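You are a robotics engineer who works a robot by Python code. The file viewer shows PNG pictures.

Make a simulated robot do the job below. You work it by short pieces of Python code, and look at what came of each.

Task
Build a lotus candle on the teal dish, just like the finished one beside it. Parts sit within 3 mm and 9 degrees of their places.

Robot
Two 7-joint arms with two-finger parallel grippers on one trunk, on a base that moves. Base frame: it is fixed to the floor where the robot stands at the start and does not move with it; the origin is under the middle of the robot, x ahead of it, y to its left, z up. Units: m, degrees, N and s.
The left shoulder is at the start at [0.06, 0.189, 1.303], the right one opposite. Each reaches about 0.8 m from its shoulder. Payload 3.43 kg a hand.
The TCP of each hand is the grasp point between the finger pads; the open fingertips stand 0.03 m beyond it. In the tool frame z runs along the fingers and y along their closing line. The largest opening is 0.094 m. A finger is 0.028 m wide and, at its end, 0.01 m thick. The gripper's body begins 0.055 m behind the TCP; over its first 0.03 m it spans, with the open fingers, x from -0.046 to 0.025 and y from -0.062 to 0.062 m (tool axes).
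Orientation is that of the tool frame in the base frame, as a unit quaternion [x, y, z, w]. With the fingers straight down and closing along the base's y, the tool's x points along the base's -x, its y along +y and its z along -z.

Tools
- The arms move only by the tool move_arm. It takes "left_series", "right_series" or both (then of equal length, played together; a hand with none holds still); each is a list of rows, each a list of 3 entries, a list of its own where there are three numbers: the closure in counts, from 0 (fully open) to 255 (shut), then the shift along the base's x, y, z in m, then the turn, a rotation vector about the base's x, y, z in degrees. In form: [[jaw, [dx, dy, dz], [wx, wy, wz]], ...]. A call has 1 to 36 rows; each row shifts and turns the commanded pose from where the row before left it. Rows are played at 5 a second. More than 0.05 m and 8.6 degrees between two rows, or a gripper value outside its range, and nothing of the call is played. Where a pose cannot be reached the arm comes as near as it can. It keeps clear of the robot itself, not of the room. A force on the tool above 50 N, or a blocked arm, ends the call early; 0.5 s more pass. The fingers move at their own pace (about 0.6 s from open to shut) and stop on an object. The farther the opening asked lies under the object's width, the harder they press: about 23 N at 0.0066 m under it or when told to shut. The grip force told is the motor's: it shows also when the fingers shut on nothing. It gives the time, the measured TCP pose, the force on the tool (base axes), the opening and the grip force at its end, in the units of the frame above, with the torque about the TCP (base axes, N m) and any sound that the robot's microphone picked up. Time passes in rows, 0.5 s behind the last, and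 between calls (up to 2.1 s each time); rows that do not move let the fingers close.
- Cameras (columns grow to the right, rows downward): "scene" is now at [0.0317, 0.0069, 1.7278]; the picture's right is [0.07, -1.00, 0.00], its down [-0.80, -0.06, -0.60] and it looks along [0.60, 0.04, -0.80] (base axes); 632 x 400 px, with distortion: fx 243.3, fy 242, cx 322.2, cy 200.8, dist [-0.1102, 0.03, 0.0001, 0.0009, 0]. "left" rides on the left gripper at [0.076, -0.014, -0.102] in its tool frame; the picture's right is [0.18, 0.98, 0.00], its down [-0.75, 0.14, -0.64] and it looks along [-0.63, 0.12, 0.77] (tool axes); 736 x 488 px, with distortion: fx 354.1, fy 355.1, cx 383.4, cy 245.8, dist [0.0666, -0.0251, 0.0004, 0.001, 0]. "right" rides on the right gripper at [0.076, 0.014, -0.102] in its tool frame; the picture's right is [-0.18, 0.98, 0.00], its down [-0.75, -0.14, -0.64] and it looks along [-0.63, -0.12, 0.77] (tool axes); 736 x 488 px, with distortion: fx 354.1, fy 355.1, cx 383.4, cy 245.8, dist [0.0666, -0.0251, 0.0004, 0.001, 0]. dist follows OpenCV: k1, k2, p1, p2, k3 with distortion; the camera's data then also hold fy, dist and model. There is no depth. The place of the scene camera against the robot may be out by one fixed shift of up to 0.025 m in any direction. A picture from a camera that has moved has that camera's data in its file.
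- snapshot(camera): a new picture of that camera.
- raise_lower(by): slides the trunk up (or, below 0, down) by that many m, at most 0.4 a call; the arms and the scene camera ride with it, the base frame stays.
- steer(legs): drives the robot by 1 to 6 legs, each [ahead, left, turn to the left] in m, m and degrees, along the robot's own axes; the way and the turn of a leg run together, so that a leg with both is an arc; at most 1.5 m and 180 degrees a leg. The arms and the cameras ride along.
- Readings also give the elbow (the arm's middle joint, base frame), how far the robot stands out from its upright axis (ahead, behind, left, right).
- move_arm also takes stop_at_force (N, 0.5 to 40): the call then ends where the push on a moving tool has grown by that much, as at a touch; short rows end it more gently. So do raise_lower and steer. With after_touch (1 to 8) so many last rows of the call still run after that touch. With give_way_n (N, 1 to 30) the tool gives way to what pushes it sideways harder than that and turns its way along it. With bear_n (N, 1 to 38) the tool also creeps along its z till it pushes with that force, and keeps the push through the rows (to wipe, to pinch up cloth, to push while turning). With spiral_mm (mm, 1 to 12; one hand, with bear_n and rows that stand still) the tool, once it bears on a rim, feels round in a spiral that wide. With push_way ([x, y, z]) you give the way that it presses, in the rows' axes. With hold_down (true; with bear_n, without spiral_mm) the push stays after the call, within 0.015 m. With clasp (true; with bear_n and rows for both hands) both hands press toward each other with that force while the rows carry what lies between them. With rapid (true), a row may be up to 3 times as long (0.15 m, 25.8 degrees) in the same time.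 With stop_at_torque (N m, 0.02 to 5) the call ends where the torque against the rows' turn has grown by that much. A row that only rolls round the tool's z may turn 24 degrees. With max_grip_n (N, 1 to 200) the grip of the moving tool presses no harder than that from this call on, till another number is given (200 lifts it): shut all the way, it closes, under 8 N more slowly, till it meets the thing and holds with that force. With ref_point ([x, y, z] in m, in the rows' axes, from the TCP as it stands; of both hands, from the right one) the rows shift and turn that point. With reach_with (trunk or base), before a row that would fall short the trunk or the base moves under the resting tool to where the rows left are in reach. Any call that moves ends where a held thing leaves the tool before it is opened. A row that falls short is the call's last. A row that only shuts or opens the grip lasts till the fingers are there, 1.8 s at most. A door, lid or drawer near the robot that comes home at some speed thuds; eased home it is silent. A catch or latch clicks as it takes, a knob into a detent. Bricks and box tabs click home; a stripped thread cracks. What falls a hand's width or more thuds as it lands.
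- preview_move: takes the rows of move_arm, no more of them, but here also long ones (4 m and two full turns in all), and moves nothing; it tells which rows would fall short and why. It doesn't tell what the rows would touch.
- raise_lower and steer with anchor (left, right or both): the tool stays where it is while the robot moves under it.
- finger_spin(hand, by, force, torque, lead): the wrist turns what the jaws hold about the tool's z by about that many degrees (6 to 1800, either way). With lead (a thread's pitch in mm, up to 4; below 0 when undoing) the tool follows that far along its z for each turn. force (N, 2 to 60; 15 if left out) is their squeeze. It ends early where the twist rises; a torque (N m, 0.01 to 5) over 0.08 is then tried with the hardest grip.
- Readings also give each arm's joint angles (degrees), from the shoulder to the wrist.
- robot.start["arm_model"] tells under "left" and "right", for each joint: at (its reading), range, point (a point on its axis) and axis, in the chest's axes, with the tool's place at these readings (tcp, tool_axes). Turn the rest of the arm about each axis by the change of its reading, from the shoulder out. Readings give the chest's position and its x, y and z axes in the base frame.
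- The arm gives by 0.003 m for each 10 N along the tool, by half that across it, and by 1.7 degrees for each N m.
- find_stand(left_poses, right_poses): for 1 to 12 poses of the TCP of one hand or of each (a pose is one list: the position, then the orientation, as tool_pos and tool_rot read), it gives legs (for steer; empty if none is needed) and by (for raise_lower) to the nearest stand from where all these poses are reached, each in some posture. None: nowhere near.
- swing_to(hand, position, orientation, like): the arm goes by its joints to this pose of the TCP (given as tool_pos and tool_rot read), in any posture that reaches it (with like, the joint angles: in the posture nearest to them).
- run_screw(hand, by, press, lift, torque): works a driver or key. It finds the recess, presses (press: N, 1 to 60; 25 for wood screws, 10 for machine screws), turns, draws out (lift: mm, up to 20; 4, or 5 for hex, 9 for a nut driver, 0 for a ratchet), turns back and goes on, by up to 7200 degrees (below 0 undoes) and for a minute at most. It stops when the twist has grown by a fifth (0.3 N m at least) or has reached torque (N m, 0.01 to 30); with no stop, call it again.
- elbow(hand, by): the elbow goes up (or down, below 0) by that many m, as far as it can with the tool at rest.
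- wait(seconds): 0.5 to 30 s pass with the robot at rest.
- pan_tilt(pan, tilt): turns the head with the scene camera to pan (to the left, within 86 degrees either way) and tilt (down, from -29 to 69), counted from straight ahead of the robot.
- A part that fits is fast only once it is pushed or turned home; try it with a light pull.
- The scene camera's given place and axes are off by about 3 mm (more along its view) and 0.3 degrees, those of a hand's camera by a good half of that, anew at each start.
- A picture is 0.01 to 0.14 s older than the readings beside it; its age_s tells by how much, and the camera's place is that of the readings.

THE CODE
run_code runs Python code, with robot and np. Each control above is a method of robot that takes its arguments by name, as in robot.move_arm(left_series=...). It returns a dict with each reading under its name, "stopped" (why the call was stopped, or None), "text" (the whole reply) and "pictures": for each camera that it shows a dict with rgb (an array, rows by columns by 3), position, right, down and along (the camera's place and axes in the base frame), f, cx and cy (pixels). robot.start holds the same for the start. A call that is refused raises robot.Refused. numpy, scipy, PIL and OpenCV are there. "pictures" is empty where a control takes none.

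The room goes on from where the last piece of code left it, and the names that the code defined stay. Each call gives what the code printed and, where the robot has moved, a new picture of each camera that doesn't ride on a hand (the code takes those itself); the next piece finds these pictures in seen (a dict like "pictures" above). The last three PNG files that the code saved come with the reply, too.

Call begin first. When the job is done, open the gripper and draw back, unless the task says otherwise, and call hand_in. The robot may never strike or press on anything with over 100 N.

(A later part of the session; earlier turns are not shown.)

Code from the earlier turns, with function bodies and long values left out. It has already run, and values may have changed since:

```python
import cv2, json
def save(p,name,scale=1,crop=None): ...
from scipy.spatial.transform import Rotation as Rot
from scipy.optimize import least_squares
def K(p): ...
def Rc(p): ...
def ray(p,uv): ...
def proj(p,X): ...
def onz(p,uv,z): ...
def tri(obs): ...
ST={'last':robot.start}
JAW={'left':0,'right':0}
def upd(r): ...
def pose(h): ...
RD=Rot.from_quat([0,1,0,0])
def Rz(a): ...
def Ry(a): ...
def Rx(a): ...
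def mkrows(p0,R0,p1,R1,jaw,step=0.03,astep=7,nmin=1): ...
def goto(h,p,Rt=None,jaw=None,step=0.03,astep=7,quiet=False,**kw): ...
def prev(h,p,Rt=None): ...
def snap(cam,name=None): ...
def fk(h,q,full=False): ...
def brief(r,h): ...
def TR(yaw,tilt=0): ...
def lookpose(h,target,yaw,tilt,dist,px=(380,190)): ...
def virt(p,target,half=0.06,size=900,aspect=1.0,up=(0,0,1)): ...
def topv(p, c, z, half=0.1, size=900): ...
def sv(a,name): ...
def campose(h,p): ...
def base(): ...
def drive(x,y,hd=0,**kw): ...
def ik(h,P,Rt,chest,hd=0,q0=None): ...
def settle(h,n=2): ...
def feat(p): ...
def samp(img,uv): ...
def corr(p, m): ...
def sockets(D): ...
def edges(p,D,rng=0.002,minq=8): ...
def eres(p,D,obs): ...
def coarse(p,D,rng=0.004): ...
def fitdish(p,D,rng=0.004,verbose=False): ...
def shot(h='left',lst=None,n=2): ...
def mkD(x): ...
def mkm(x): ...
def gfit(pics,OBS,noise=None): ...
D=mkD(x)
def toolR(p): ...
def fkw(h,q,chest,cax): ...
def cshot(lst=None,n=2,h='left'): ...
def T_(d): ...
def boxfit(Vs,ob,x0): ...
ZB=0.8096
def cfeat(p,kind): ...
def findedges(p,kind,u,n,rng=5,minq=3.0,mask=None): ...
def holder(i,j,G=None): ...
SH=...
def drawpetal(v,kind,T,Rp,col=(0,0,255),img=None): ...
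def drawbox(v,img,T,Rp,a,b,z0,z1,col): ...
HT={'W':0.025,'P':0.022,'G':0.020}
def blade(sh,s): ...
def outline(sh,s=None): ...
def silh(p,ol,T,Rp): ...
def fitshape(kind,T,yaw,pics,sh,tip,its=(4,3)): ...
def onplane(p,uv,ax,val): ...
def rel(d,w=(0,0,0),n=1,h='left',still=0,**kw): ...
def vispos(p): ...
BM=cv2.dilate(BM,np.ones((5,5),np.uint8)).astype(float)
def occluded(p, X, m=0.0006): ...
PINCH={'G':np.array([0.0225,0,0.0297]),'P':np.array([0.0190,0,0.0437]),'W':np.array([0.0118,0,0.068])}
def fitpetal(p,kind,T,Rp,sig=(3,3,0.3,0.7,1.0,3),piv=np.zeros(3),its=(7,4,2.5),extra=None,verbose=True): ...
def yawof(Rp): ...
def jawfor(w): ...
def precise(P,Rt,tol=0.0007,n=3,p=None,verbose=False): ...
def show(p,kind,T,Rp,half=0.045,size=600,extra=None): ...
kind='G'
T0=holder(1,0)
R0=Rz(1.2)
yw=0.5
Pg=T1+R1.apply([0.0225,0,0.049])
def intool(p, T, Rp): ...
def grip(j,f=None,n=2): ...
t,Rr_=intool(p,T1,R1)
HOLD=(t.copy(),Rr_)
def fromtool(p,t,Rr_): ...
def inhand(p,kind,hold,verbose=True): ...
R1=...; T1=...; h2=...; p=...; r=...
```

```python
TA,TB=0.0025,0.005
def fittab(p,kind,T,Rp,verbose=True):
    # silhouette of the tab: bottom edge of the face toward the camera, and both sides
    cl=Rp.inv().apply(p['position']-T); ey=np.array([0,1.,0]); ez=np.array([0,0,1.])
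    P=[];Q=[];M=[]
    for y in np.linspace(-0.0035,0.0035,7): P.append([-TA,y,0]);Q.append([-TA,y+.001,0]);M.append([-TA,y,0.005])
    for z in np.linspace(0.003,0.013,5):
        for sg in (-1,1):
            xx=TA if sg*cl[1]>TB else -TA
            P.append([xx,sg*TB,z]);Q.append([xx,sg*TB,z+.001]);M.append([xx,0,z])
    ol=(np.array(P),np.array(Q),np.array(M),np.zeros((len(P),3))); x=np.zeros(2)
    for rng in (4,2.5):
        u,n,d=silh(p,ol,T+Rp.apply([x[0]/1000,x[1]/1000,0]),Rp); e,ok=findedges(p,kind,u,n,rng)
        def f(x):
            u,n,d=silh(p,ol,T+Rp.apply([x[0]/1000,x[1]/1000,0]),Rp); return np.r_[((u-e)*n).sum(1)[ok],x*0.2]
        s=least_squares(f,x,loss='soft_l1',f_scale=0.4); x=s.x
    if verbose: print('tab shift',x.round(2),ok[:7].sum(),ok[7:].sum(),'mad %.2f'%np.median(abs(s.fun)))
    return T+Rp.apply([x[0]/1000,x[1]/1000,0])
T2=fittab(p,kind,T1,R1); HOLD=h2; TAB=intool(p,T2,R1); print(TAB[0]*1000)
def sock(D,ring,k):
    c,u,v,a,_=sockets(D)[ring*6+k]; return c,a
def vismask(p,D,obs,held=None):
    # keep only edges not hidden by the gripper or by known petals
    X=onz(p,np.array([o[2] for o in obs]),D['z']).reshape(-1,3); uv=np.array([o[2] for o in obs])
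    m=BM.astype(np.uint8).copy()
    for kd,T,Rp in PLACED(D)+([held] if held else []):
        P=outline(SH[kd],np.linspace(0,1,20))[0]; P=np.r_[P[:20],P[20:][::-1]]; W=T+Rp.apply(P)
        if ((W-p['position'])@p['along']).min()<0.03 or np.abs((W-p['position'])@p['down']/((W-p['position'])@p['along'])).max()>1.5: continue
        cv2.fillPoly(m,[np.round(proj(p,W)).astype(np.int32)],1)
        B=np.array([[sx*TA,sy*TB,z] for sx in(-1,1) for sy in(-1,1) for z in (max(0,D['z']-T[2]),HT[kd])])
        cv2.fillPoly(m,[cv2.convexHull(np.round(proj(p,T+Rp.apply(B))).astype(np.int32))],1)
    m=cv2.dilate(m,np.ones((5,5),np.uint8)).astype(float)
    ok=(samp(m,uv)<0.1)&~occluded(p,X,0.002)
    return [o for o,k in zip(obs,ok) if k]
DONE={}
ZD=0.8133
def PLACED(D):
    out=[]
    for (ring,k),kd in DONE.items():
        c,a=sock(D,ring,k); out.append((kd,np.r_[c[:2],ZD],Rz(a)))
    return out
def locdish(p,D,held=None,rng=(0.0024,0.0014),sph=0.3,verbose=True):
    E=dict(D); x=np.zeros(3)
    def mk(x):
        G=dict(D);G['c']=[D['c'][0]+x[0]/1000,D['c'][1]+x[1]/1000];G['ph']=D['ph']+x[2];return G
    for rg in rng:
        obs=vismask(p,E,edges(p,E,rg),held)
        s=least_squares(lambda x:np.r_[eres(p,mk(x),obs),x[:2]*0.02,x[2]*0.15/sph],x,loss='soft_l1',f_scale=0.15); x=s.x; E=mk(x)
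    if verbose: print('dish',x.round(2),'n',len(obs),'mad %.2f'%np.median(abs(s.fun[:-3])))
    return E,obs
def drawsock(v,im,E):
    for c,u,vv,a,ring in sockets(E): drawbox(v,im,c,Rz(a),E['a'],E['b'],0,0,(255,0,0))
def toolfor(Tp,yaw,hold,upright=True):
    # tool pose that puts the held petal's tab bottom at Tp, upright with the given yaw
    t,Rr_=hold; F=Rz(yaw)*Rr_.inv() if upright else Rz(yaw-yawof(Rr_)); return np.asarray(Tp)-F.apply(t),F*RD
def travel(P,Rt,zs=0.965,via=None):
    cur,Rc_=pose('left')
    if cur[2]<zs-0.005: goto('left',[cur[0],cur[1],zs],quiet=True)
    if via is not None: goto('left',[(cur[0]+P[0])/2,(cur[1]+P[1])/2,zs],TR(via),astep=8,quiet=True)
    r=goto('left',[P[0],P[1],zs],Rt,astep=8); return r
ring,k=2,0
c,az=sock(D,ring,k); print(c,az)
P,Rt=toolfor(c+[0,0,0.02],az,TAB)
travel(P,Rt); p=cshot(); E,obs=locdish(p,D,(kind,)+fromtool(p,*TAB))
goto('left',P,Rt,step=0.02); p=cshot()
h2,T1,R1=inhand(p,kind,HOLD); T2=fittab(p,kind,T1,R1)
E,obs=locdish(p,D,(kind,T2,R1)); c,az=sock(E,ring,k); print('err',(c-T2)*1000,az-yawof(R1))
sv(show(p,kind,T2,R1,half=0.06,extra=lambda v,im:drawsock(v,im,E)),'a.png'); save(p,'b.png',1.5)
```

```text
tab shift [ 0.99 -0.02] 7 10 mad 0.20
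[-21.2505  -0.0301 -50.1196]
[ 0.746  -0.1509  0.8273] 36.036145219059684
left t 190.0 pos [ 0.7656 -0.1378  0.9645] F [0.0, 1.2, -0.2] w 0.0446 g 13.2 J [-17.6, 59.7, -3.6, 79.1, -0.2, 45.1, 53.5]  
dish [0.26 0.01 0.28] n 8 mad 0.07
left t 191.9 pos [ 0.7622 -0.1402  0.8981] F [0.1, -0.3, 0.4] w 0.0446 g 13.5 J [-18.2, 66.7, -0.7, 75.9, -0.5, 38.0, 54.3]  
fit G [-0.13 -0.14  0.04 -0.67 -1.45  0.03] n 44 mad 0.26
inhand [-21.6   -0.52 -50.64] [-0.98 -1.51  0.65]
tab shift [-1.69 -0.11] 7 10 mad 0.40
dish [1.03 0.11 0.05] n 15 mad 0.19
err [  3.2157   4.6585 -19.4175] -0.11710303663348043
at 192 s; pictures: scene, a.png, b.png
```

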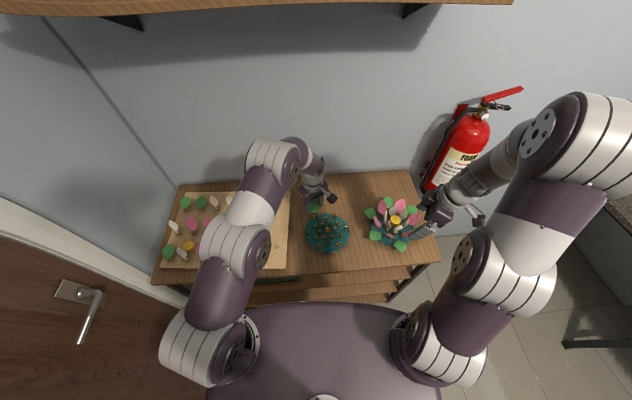

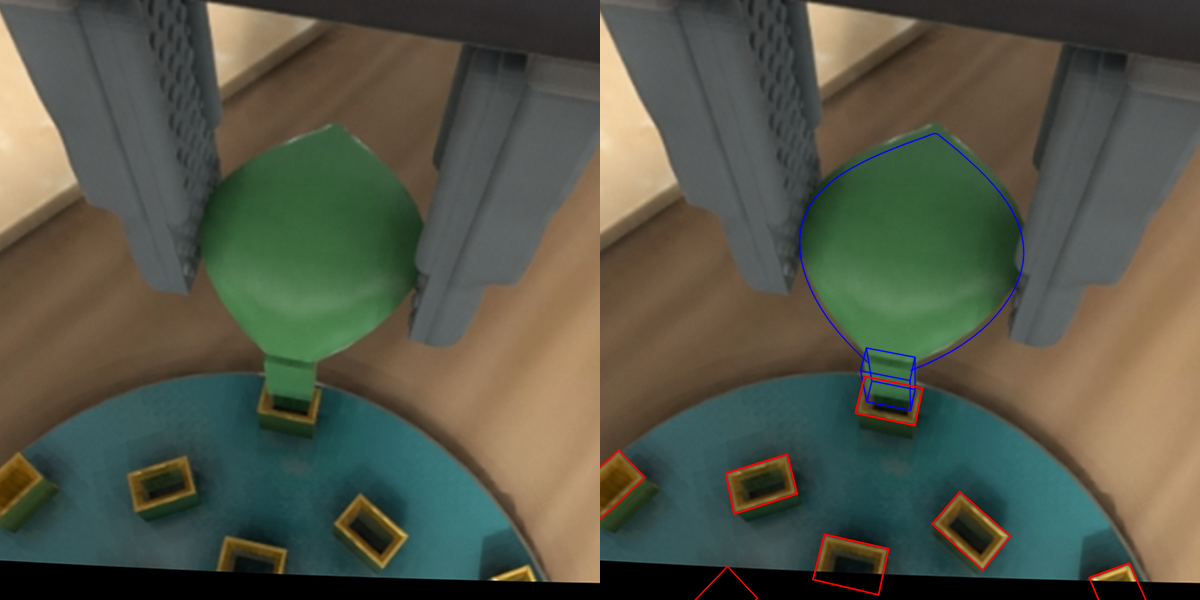

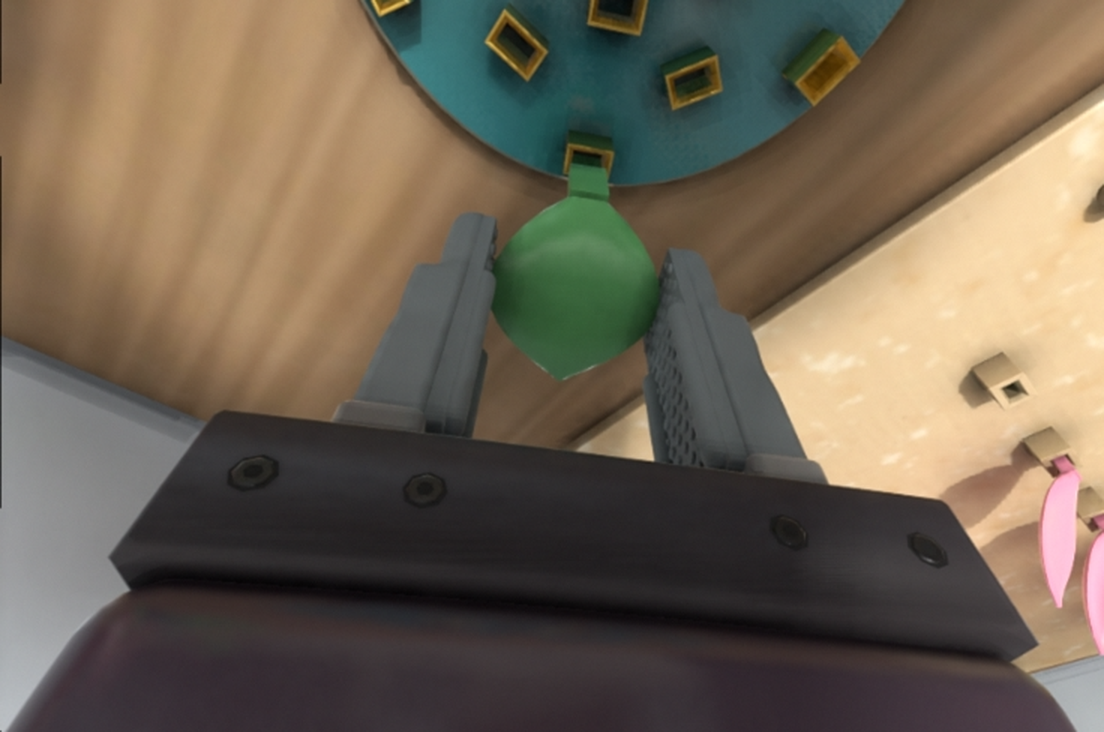

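```python
def servo(ring,k,kind,TAB,dz,tol=0.00045,n=5,p=None,E=None,verbose=True):
    E=D if E is None else E
    for it in range(n+1):
        if p is None: p=cshot()
        T2,R2=fromtool(p,*TAB); E,obs=locdish(p,E,(kind,T2,R2),verbose=False); c,az=sock(E,ring,k)
        P,Rt=toolfor(c+[0,0,dz],az,TAB); w=(Rt*p['R'].inv()).as_rotvec(degrees=True); e=c+[0,0,dz]-T2
        if verbose: print('  servo err',(e*1000).round(2),w.round(2),'n',len(obs),'dish',((np.array(E['c'])-D['c'])*1000).round(2),round(E['ph']-D['ph'],2))
        if (np.abs(Rz(-az).apply(e)[:2]).max()<tol and abs(e[2])<0.0012 and np.linalg.norm(w)<1.2) or it==n: return p,E,e
        if np.linalg.norm(w)>0.8: d=P-p['T']
        else: d=e; w=np.zeros(3)
        if it>0 and np.linalg.norm(d)<0.0015: d=d*0.85
        rel(d,w,n=int(max(1,np.ceil(np.linalg.norm(d)/0.006),np.ceil(np.linalg.norm(w)/4)))); p=None
def closeup(p,kind,T2,R2,E,half=0.02,size=600):
    v=virt(p,T2+[0,0,0.004],half,size); im=drawpetal(v,kind,T2,R2); drawsock(v,im,E); return np.hstack([v['rgb'],im])
p,E,e=servo(ring,k,kind,TAB,0.015,p=p,tol=0.0008)
a=closeup(p,kind,*fromtool(p,*TAB),E)
p,E,e=servo(ring,k,kind,TAB,0.003,p=p,E=E)
sv(np.vstack([a,closeup(p,kind,*fromtool(p,*TAB),E)]),'a.png')
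```

```text
servo err [ 1.94  2.93 -4.99] [-0.05  0.29 -0.11] n 16 dish [1.03 0.09] 0.02
  servo err [-1.39 -1.28 -0.34] [-0.08  0.3  -0.17] n 13 dish [ 0.83 -0.02] -0.08
  servo err [ 1.14 -0.29  0.33] [-0.13  0.3  -0.19] n 14 dish [0.29 0.68] -0.04
  servo err [ 0.18  0.68 -0.55] [-0.18  0.2  -0.27] n 14 dish [0.62 1.03] -0.04
  servo err [  0.18   0.68 -12.55] [-0.18  0.2  -0.27] n 14 dish [0.62 1.03] -0.04
  servo err [ 0.12 -1.56  1.76] [-0.06  0.29 -0.14] n 13 dish [0.76 0.3 ] 0.0
  servo err [-0.84  0.25 -0.57] [-0.06  0.15 -0.21] n 14 dish [-0.16 -0.2 ] -0.14
  servo err [ 0.17 -0.92 -0.7 ] [-0.26  0.19 -0.26] n 13 dish [0.64 0.75] -0.04
  servo err [ 0.29 -0.   -1.45] [-0.12  0.28 -0.2 ] n 13 dish [1.6  0.65] -0.14
  servo err [-0.68  0.55  0.19] [-0.06  0.25 -0.25] n 14 dish [-0.12  0.18] -0.11
at 201 s; pictures: scene, a.png
```

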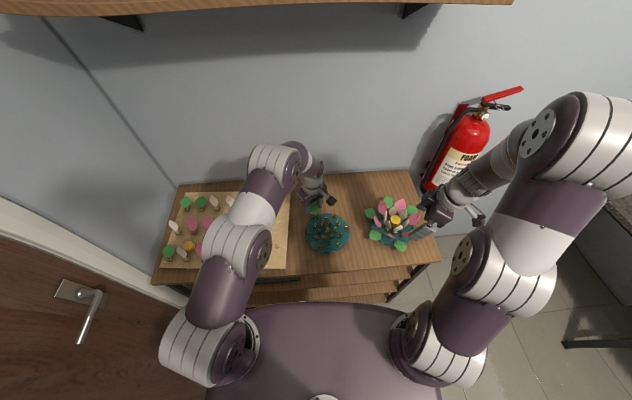

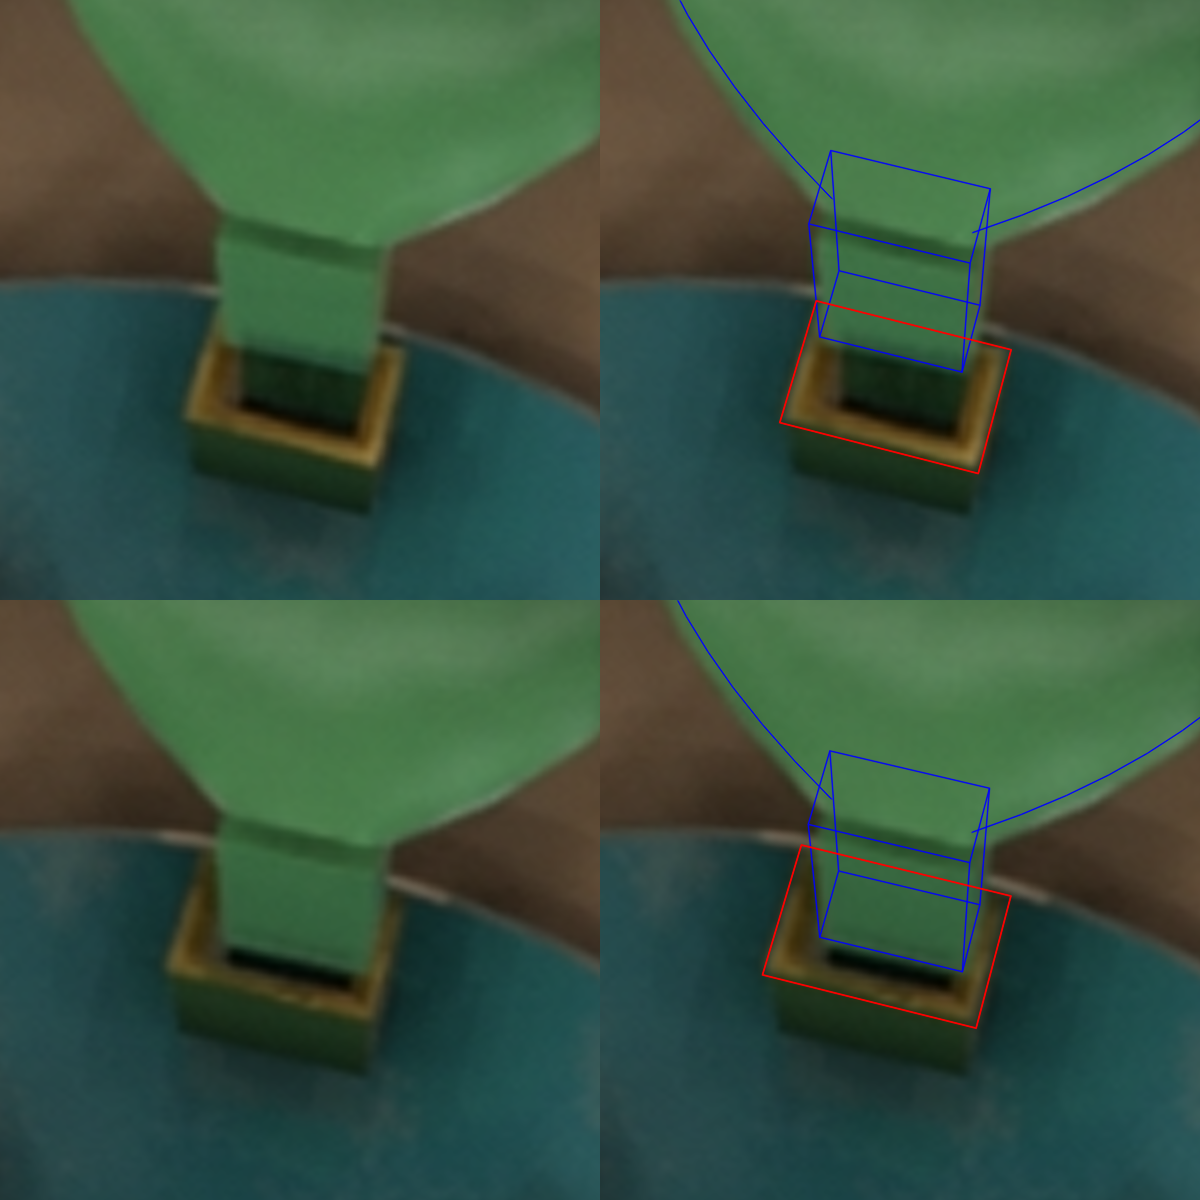

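```python
def state(ring,k,kind,TAB,E):
    p=cshot(n=3); r=ST['last']; T2,R2=fromtool(p,*TAB); E2,obs=locdish(p,E,(kind,T2,R2),verbose=False); c,az=sock(E2,ring,k)
    e=c-T2; F=np.array(r['left_contact_force'])
    print('  depth %.1f'%(e[2]*1000),'lat',(Rz(-az).apply(e)[:2]*1000).round(2),'F(sock)',Rz(-az).apply(F).round(1),'n',len(obs),'dish',((np.array(E2['c'])-D['c'])*1000).round(2),'w',r['left_grip_width'])
    return p,E2,e,F
r=rel([e[0]*0.7,e[1]*0.7,-0.007],n=4,stop_at_force=4); brief(r,'left')
p,E,e,F=state(ring,k,kind,TAB,E)
sv(closeup(p,kind,*fromtool(p,*TAB),E),'a.png')
```

```text
left t 203.0 pos [ 0.764  -0.139   0.8751] F [1.4, 1.1, 0.2] w 0.0446 g 13.2 J [-17.9, 69.8, -0.1, 73.3, -0.7, 37.0, 54.1] STOP stopped in row 4 (left hand): the force on the tool changed by as much as was asked; the commanded pose now lies on the row's line, as far along as the tool got
   >> stopped in row 4 (left hand): the force on the tool changed by as much as was asked; the commanded pose now lies on the row's line, as far along as the tool got
  depth 2.8 lat [-0.1   0.37] F(sock) [1.4 1.4 0.1] n 12 dish [ 0.48 -0.16] w 0.0446
at 204 s; pictures: scene, a.png
```

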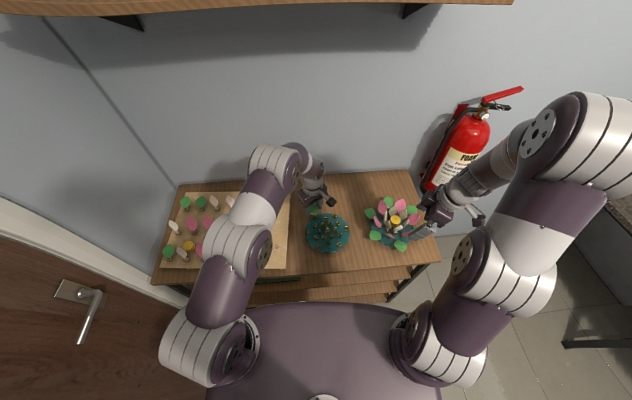

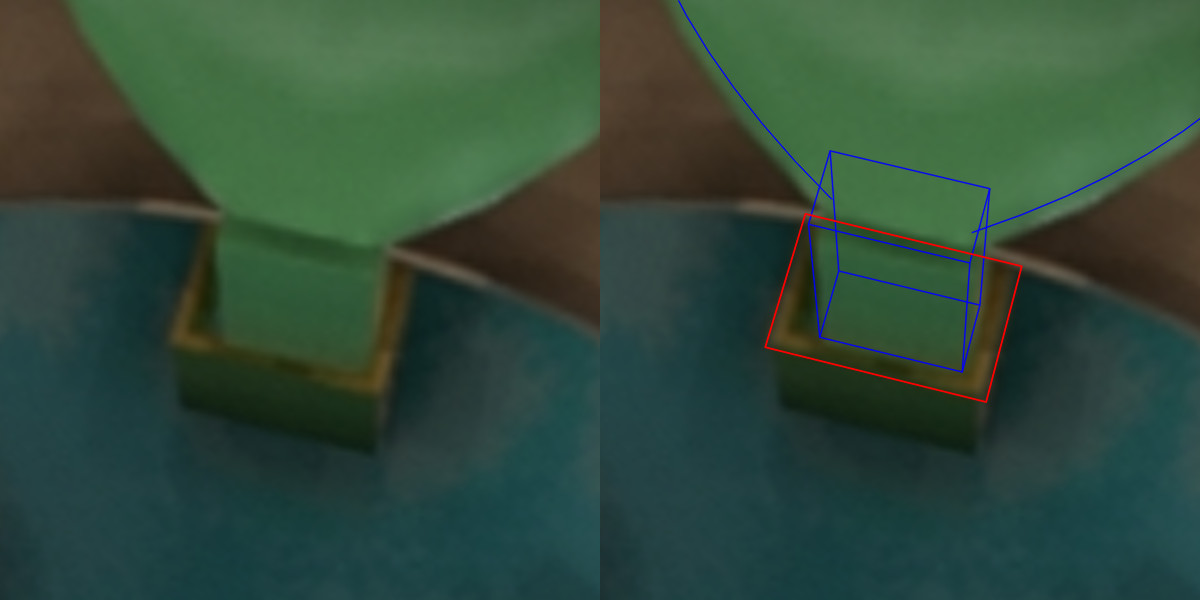

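```python
r=rel([F[0]*0.00015,F[1]*0.00015,-0.004],n=3,stop_at_force=5); print(r['stopped'])
p,E,e,F=state(ring,k,kind,TAB,E)
sv(closeup(p,kind,*fromtool(p,*TAB),E),'a.png')
```

```text
stopped in row 3 (left hand): the force on the tool changed by as much as was asked; the commanded pose now lies on the row's line, as far along as the tool got
  depth 2.6 lat [-0.22  0.48] F(sock) [1.  1.2 3.1] n 12 dish [0.56 0.48] w 0.0446
at 206 s; pictures: scene, a.png
```

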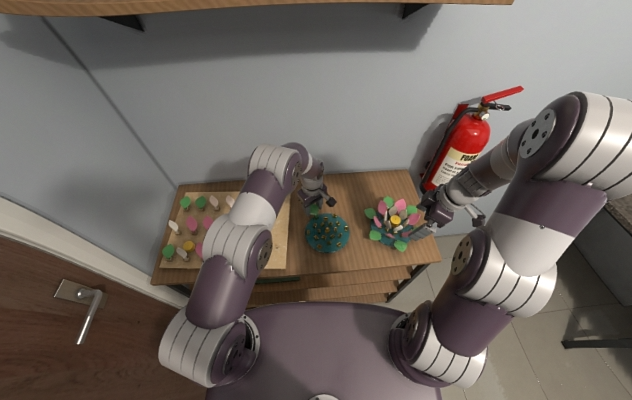

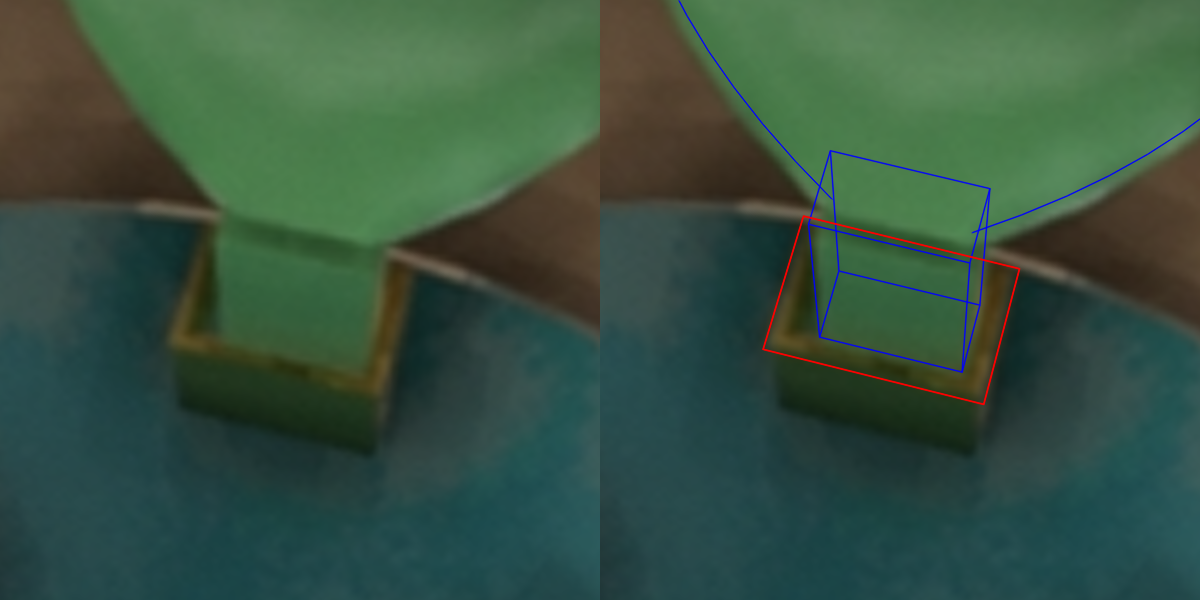

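```python
r=rel(Rz(az).apply([0.0004,0.0007,0]),n=1); 
p,E,e,F=state(ring,k,kind,TAB,E)
r=rel([0,0,-0.004],n=3,stop_at_force=5); print(r['stopped'])
p,E,e,F=state(ring,k,kind,TAB,E)
sv(closeup(p,kind,*fromtool(p,*TAB),E),'a.png')
```

```text
depth 2.5 lat [-0.42  0.35] F(sock) [ 0.6 -0.3  1.8] n 12 dish [0.32 0.43] w 0.0446
stopped in row 3 (left hand): the force on the tool changed by as much as was asked; the commanded pose now lies on the row's line, as far along as the tool got
  depth 4.8 lat [-2.    0.08] F(sock) [2.4 0.7 1.2] n 12 dish [0.49 0.07] w 0.0446
at 209 s; pictures: scene, a.png
```

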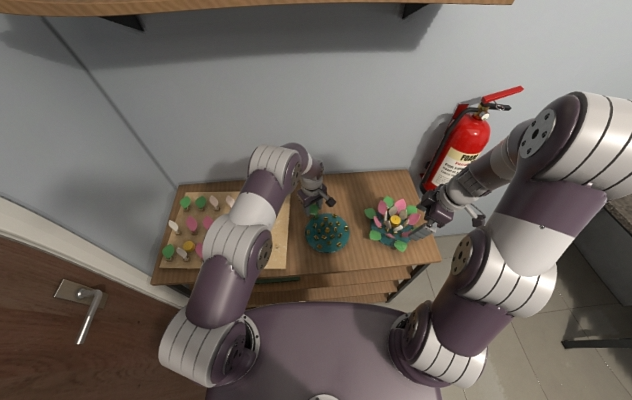

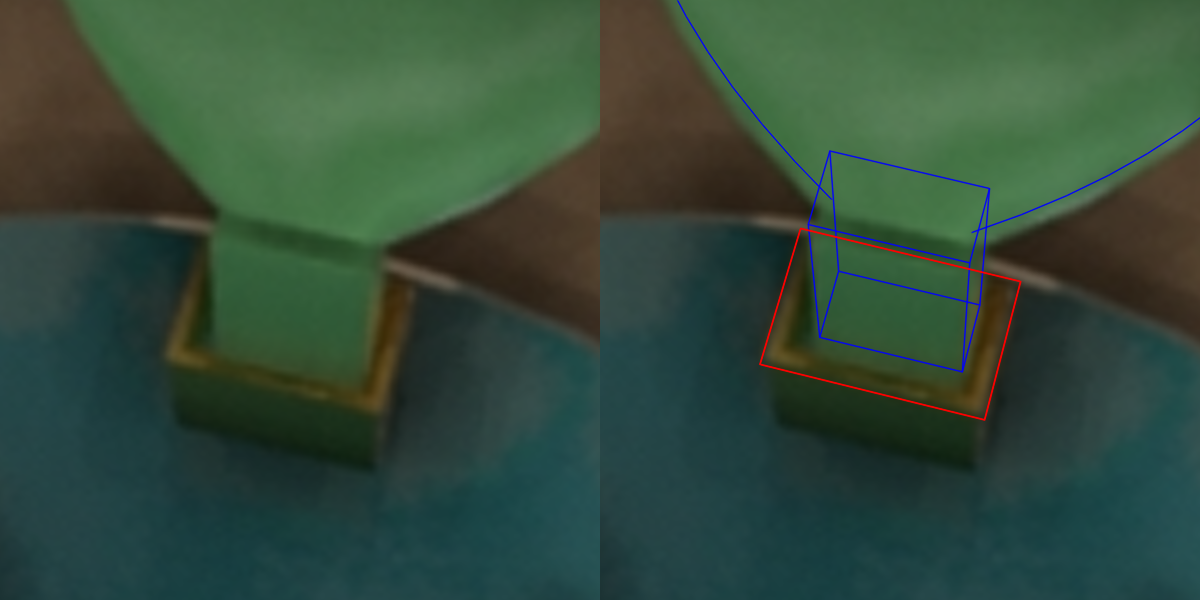

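```python
r=rel([0,0,0.02],n=4); p=cshot(); h3,T1,R1=inhand(p,kind,HOLD)
sv(virt(p,c,0.02,600)['rgb'],'c.png')
travel(np.array([0.70,-0.11,0.985]),TR(0),zs=0.985)
goto('right',[0.64,-0.33,1.0],TR(90,35),astep=8)
goto('right',[0.68,-0.225,0.985],TR(90,42),astep=8)
pl=cshot(); settle('right'); pr=snap('right')
h3,T1,R1=inhand(pl,kind,HOLD); T2=fittab(pl,kind,T1,R1)
v=virt(pr,pl['T']+[-0.005,0,-0.03],0.04,700); im=drawpetal(v,kind,T1,R1)
for sy in(-1,1):
    drawbox(v,im,pl['T']+[0,sy*(pl['w']/2+0.005),0],Rz(yawof(pl['R']*RD.inv())),0.014,0.005,-0.029,0,(255,0,0))
sv(np.hstack([v['rgb'],im]),'a.png'); sv(show(pl,kind,T1,R1),'b.png')
```

```text
fit G [ 0.04 -0.1   0.05 -0.68  0.5   0.08] n 44 mad 0.19
inhand [-22.46  -0.5  -49.86] [-1.    0.45  0.69]
left t 213.3 pos [ 0.6998 -0.107   0.9827] F [0.3, 0.2, 0.2] w 0.0446 g 12.5 J [-16.5, 43.5, 4.7, 98.0, -0.2, 33.5, 16.6]  
right t 214.9 pos [ 0.6413 -0.3303  1.0025] F [0.1, -0.4, 0.3] w 0.0941 g 0.0 J [13.5, 44.7, -5.6, 120.8, -125.8, -43.7, 28.2]  
right t 216.3 pos [ 0.6768 -0.2214  0.9832] F [-0.9, -0.1, -0.2] w 0.0941 g 0.0 J [-0.8, 51.5, -4.2, 112.4, -110.9, -45.3, 29.5]  
fit G [ 0.02  0.05  0.1   0.03  0.49 -0.29] n 44 mad 0.33
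inhand [-22.48   0.16 -49.83] [-0.29  0.43  0.32]
tab shift [ 0.29 -0.58] 7 10 mad 0.06
at 218 s; pictures: scene, c.png, a.png, b.png
```

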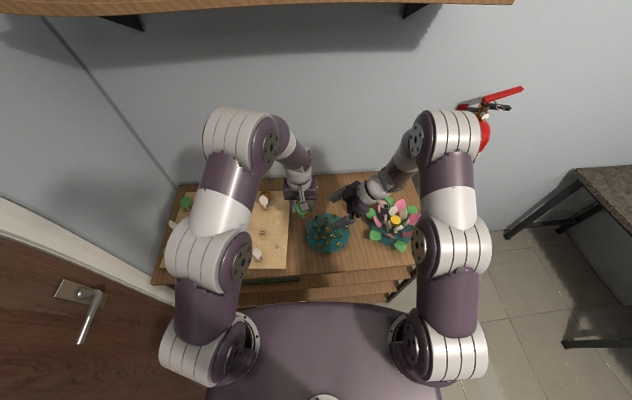

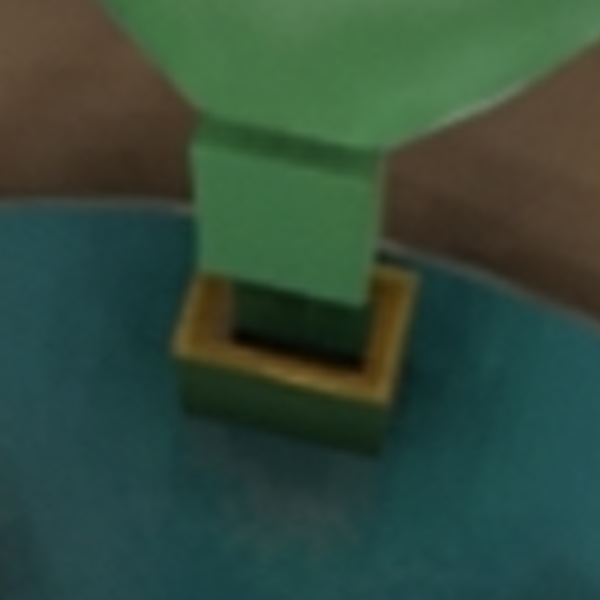

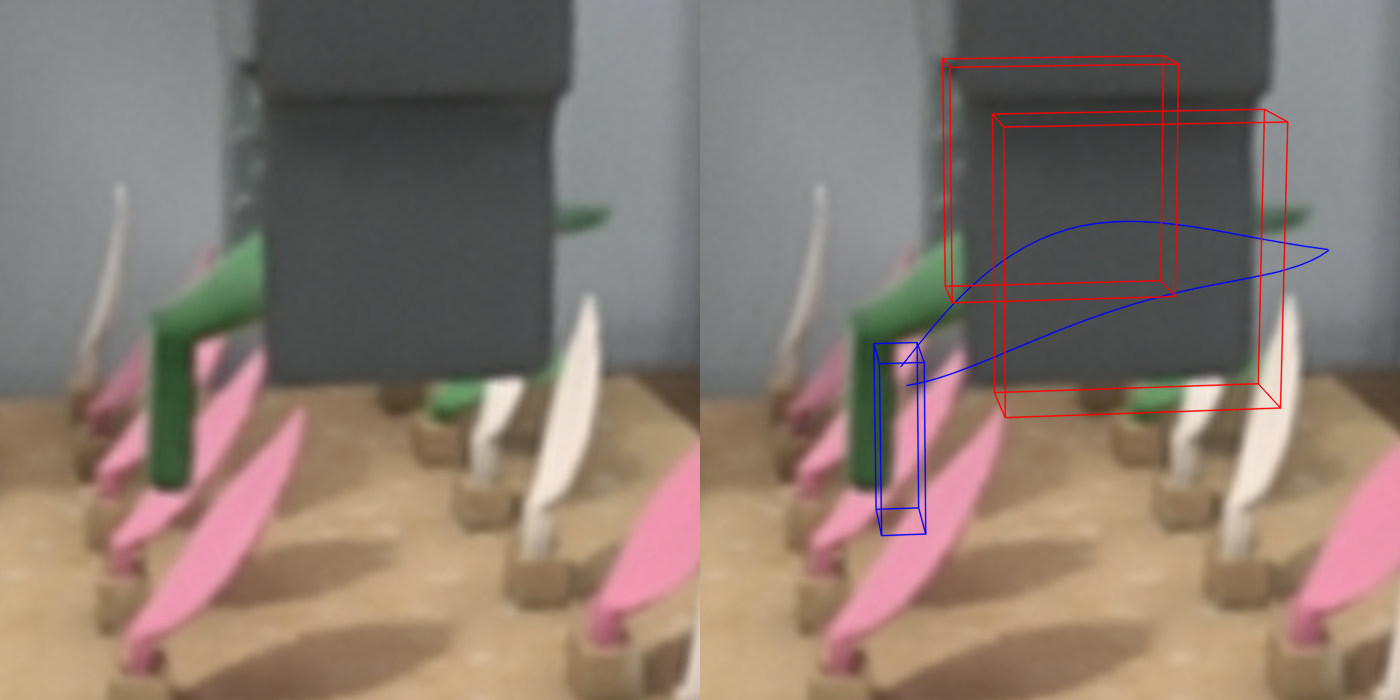

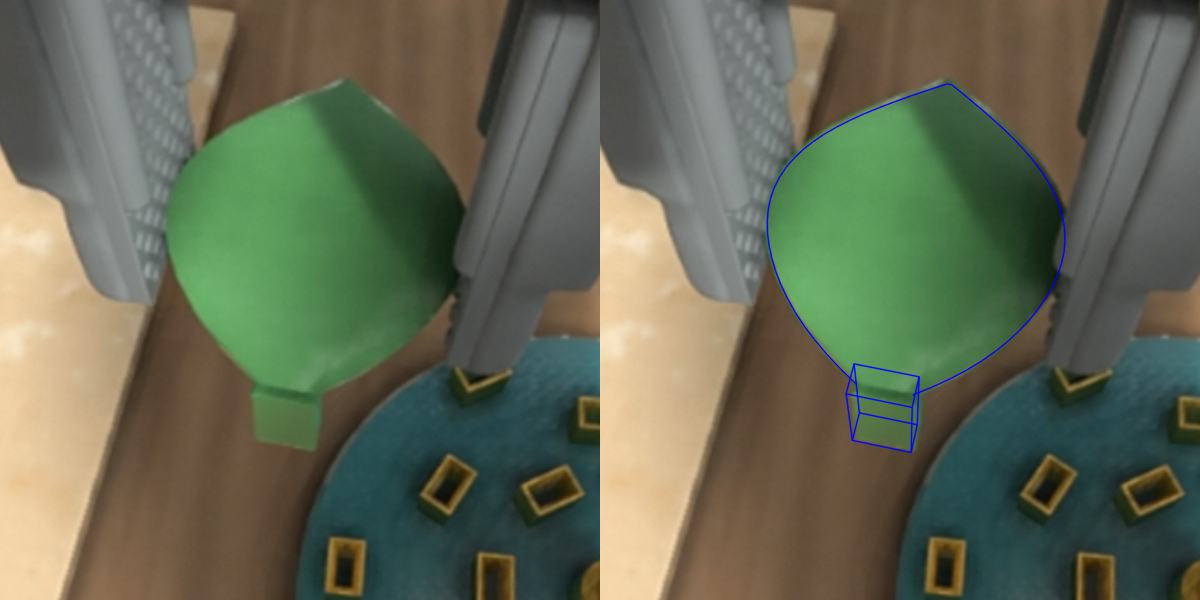

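```python
goto('right',[0.64,-0.36,1.02],TR(85,30),astep=8,quiet=True)
goto('right',[0.60,-0.45,1.06],TR(65,15),astep=8)
for kd in SH:
    SH[kd][1]-=0.002; HT[kd]-=0.002; PINCH[kd]=PINCH[kd]-[0,0,0.002]
OL={k_:outline(SH[k_]) for k_ in SH}; ZB+=0.002; TA=0.00225
HOLD0=(HOLD[0]+[0,0,0.002],HOLD[1])
def tabol(p,T,Rp):
    cl=Rp.inv().apply(p['position']-T); P=[];Q=[];M=[]
    for y in np.linspace(-0.0035,0.0035,7): P.append([-TA,y,0]);Q.append([-TA,y+.001,0]);M.append([-TA,y,0.005])
    for z in np.linspace(0.003,0.012,5):
        for sg in (-1,1):
            xx=TA if sg*cl[1]>TB else -TA
            P.append([xx,sg*TB,z]);Q.append([xx,sg*TB,z+.001]);M.append([xx,0,z])
    return (np.array(P),np.array(Q),np.array(M),np.zeros((len(P),3)))
def inhand2(p,kind,hold,verbose=True):
    T,Rp=fromtool(p,*hold); piv=PINCH[kind]; x=np.zeros(6); sig=np.array([0.25,0.5,0.15,1.0,5,1.5])
    def mk(x):
        R2=Rp*Rot.from_rotvec(x[3:],degrees=True); return T+Rp.apply(piv+x[:3]/1000)-R2.apply(piv),R2
    ol=tuple(np.r_[a,b] for a,b in zip(tabol(p,T,Rp),OL[kind])); wt=np.r_[np.full(17,1.0),np.full(len(OL[kind][0]),0.3)]
    for rng in (6,4,2.5):
        T1,R1=mk(x); u,n,d=silh(p,ol,T1,R1); e,ok=findedges(p,kind,u,n,rng,mask=BM); ok&=(d>0.7)&~occluded(p,T1+R1.apply(ol[0]))
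        def f(x):
            u,n,d=silh(p,ol,*mk(x)); r=((u-e)*n).sum(1)/0.5; r=np.sign(r)*np.sqrt(2*(np.sqrt(1+r*r)-1))*wt
            return np.r_[r[ok],x/sig]
        s=least_squares(f,x); x=s.x
    T1,R1=mk(x); t,Rr_=intool(p,T1,R1)
    if verbose: print('inhand2 d',x.round(2),'n',ok[:7].sum(),ok[7:17].sum(),ok[17:].sum(),'->',(t*1000).round(2),Rr_.as_rotvec(degrees=True).round(2))
    return (t,Rr_)
TAB=inhand2(pl,kind,HOLD0)
r=grip(255,23); brief(r,'left')
p=cshot(); TAB=inhand2(p,kind,HOLD0)
c,az=sock(D,ring,k); P,Rt=toolfor(c+[0,0,0.02],az,TAB)
travel(P,Rt); goto('left',P,Rt,step=0.02)
p,E,e=servo(ring,k,kind,TAB,0.012,tol=0.001,n=2)
p,E,e=servo(ring,k,kind,TAB,0.003,p=p,E=E,tol=0.0005,n=4)
sv(closeup(p,kind,*fromtool(p,*TAB),E),'a.png')
```

```text
right t 220.7 pos [ 0.5994 -0.4506  1.0594] F [-0.2, -0.4, -0.4] w 0.0941 g 0.1 J [25.4, 26.7, -6.2, 130.5, -150.5, -32.8, 64.2]  
inhand2 d [ 0.04  0.01  0.06 -0.55  2.45  1.07] n 7 10 44 -> [-23.35  -0.71 -47.07] [-0.89  2.4   1.67]
left t 221.2 pos [ 0.7018 -0.1066  0.984 ] F [0.0, 0.4, -0.8] w 0.0442 g 22.2 J [-16.5, 43.5, 4.7, 97.9, -0.3, 33.8, 16.4]  
inhand2 d [-0.04 -0.13  0.07 -0.56  2.86  0.82] n 7 10 42 -> [-23.63  -0.75 -46.89] [-0.89  2.8   1.42]
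left t 223.2 pos [ 0.7626 -0.1402  0.963 ] F [0.2, -0.4, -0.3] w 0.0442 g 22.8 J [-19.1, 56.8, 0.7, 79.1, -4.2, 42.3, 57.2]  
left t 224.5 pos [ 0.761  -0.14    0.8966] F [0.2, 0.7, -0.5] w 0.0442 g 22.5 J [-19.1, 64.3, 3.3, 75.2, -4.7, 36.2, 57.8]  
  servo err [ 2.68  2.15 -9.46] [-0.05  0.17  0.29] n 14 dish [-0.08  0.16] -0.05
  servo err [-0.68 -0.44 -2.05] [-0.01  0.14  0.45] n 11 dish [0.34 0.04] 0.01
  servo err [-0.67  0.14  0.68] [0.07 0.26 0.43] n 12 dish [ 0.81 -0.41] 0.04
  servo err [-0.67  0.14 -8.32] [0.07 0.26 0.44] n 12 dish [ 0.82 -0.42] 0.04
  servo err [-0.27 -1.03  0.52] [-0.    0.13  0.35] n 12 dish [-0.15 -0.02] 0.05
  servo err [-0.26 -1.03  0.49] [-0.    0.13  0.35] n 12 dish [-0.17 -0.01] 0.05
  servo err [0.77 0.82 0.04] [0.05 0.08 0.31] n 12 dish [ 0.24 -0.65] -0.05
  servo err [-0.23  0.34  0.62] [-0.    0.19  0.32] n 12 dish [0.55 0.15] -0.11
at 232 s; pictures: scene, a.png
```

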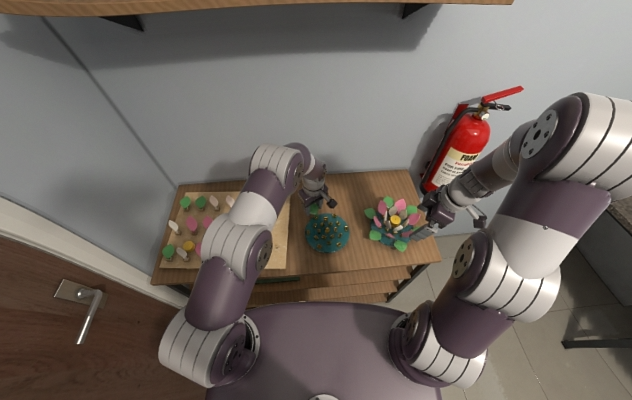

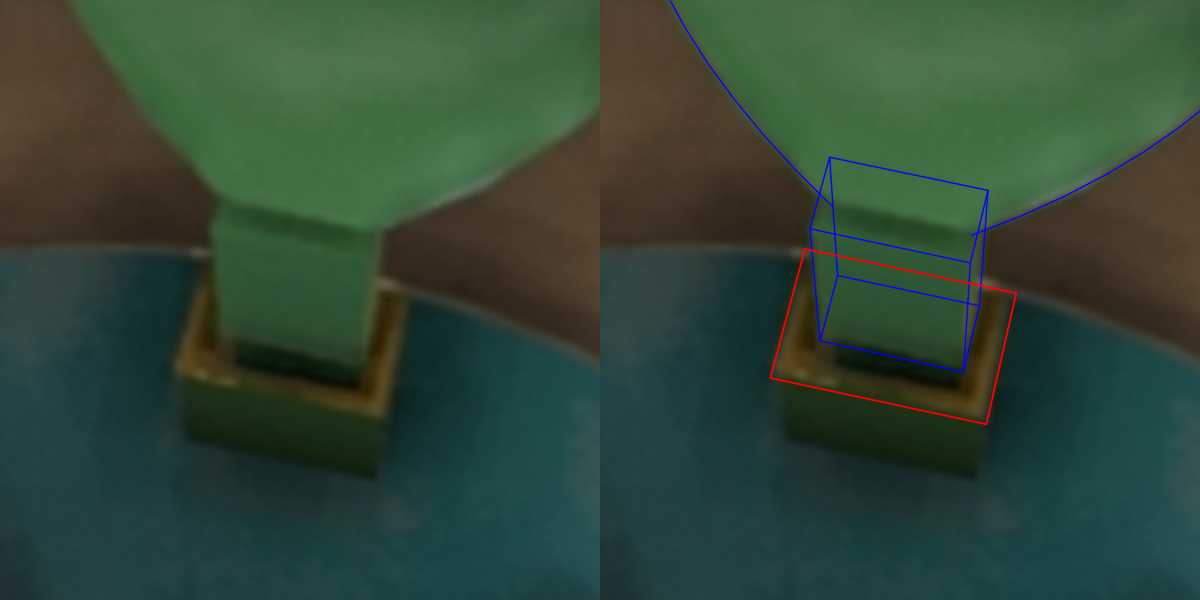

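```python
r=rel([0,0,-0.008],n=5,stop_at_force=3); print(r['stopped'])
p,E,e,F=state(ring,k,kind,TAB,E)
sv(closeup(p,kind,*fromtool(p,*TAB),E),'a.png')
```

```text
None
  depth 6.3 lat [ 0.21 -0.1 ] F(sock) [-0.3  0.7  0.6] n 13 dish [ 0.65 -0.16] w 0.0442
at 234 s; pictures: scene, a.png
```

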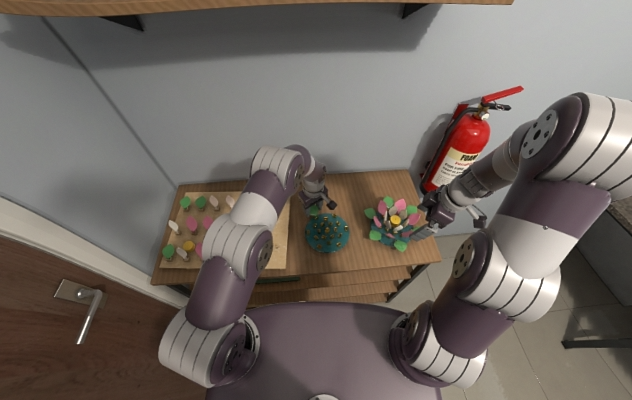

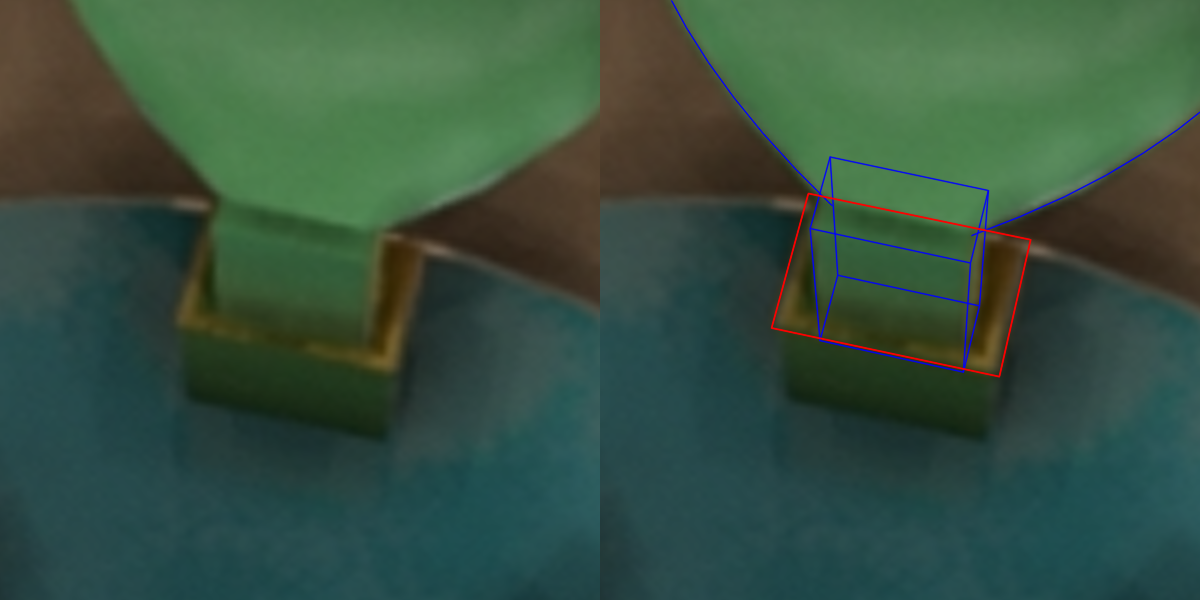

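```python
r=rel([0,0,-0.008],n=6,stop_at_force=4); brief(r,'left')
p,E,e,F=state(ring,k,kind,TAB,E)
sv(closeup(p,kind,*fromtool(p,*TAB),E),'a.png')
```

```text
left t 235.4 pos [ 0.7642 -0.1382  0.8636] F [0.6, -0.1, 2.2] w 0.0442 g 22.8 J [-18.7, 69.5, 3.7, 70.9, -4.8, 34.8, 57.0]  
  depth 12.6 lat [-0.67  0.29] F(sock) [-0.  -0.7  2.6] n 12 dish [ 0.31 -0.02] w 0.0442
at 236 s; pictures: scene, a.png
```

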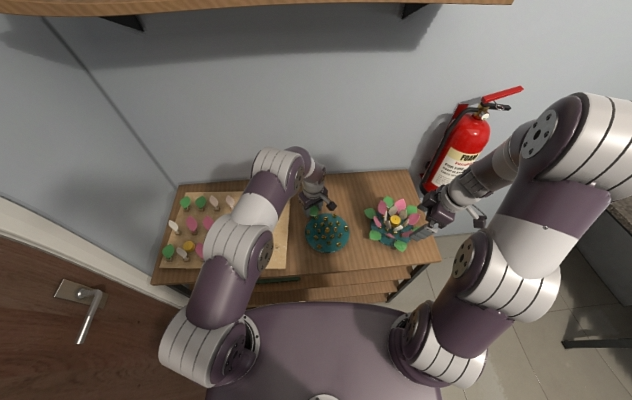

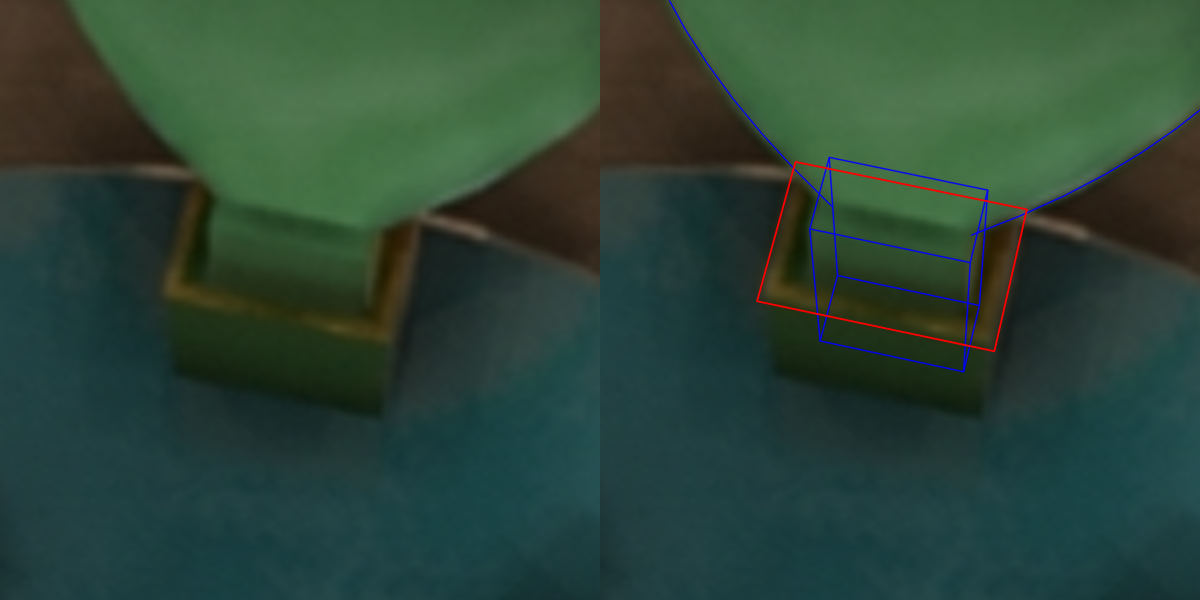

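```python
r=rel([0,0,-0.001],n=2,stop_at_force=4); brief(r,'left')
p,E,e,F=state(ring,k,kind,TAB,E)
rel([0,0,0.001]); r=grip(jawfor(0.054)); brief(r,'left')
p=cshot(); c,az=sock(E,ring,k); ZD=D['z']-0.012
T1,R1,x,n=fitpetal(p,kind,np.r_[c[:2],ZD],Rz(az),sig=(0.3,0.3,3,2,3,3))
r=rel([0,0,0.06],n=6); DONE[(ring,k)]=kind
p=cshot(); E,obs=locdish(p,D)
sv(show(p,kind,np.r_[sock(E,ring,k)[0][:2],ZD],Rz(az),half=0.06,extra=lambda v,im:drawsock(v,im,E)),'a.png')
```

```text
left t 236.6 pos [ 0.7642 -0.1383  0.8631] F [0.7, 1.8, 1.5] w 0.0442 g 21.6 J [-18.8, 69.6, 3.7, 70.9, -5.1, 34.8, 57.3]  
  depth 12.5 lat [-0.5  0.4] F(sock) [2.2 1.2 1.5] n 13 dish [ 0.43 -0.28] w 0.0442
left t 238.7 pos [ 0.7655 -0.1398  0.8638] F [0.3, -0.8, 0.5] w 0.0542 g 0.2 J [-19.0, 69.4, 3.8, 70.9, -5.4, 34.7, 58.2]  
fit G [-0.08 -0.1   0.31 -0.04 -0.33 -0.91] n 52 mad 0.25
dish [ 0.83 -0.02  0.14] n 4 mad 0.07
at 241 s; pictures: scene, a.png
```

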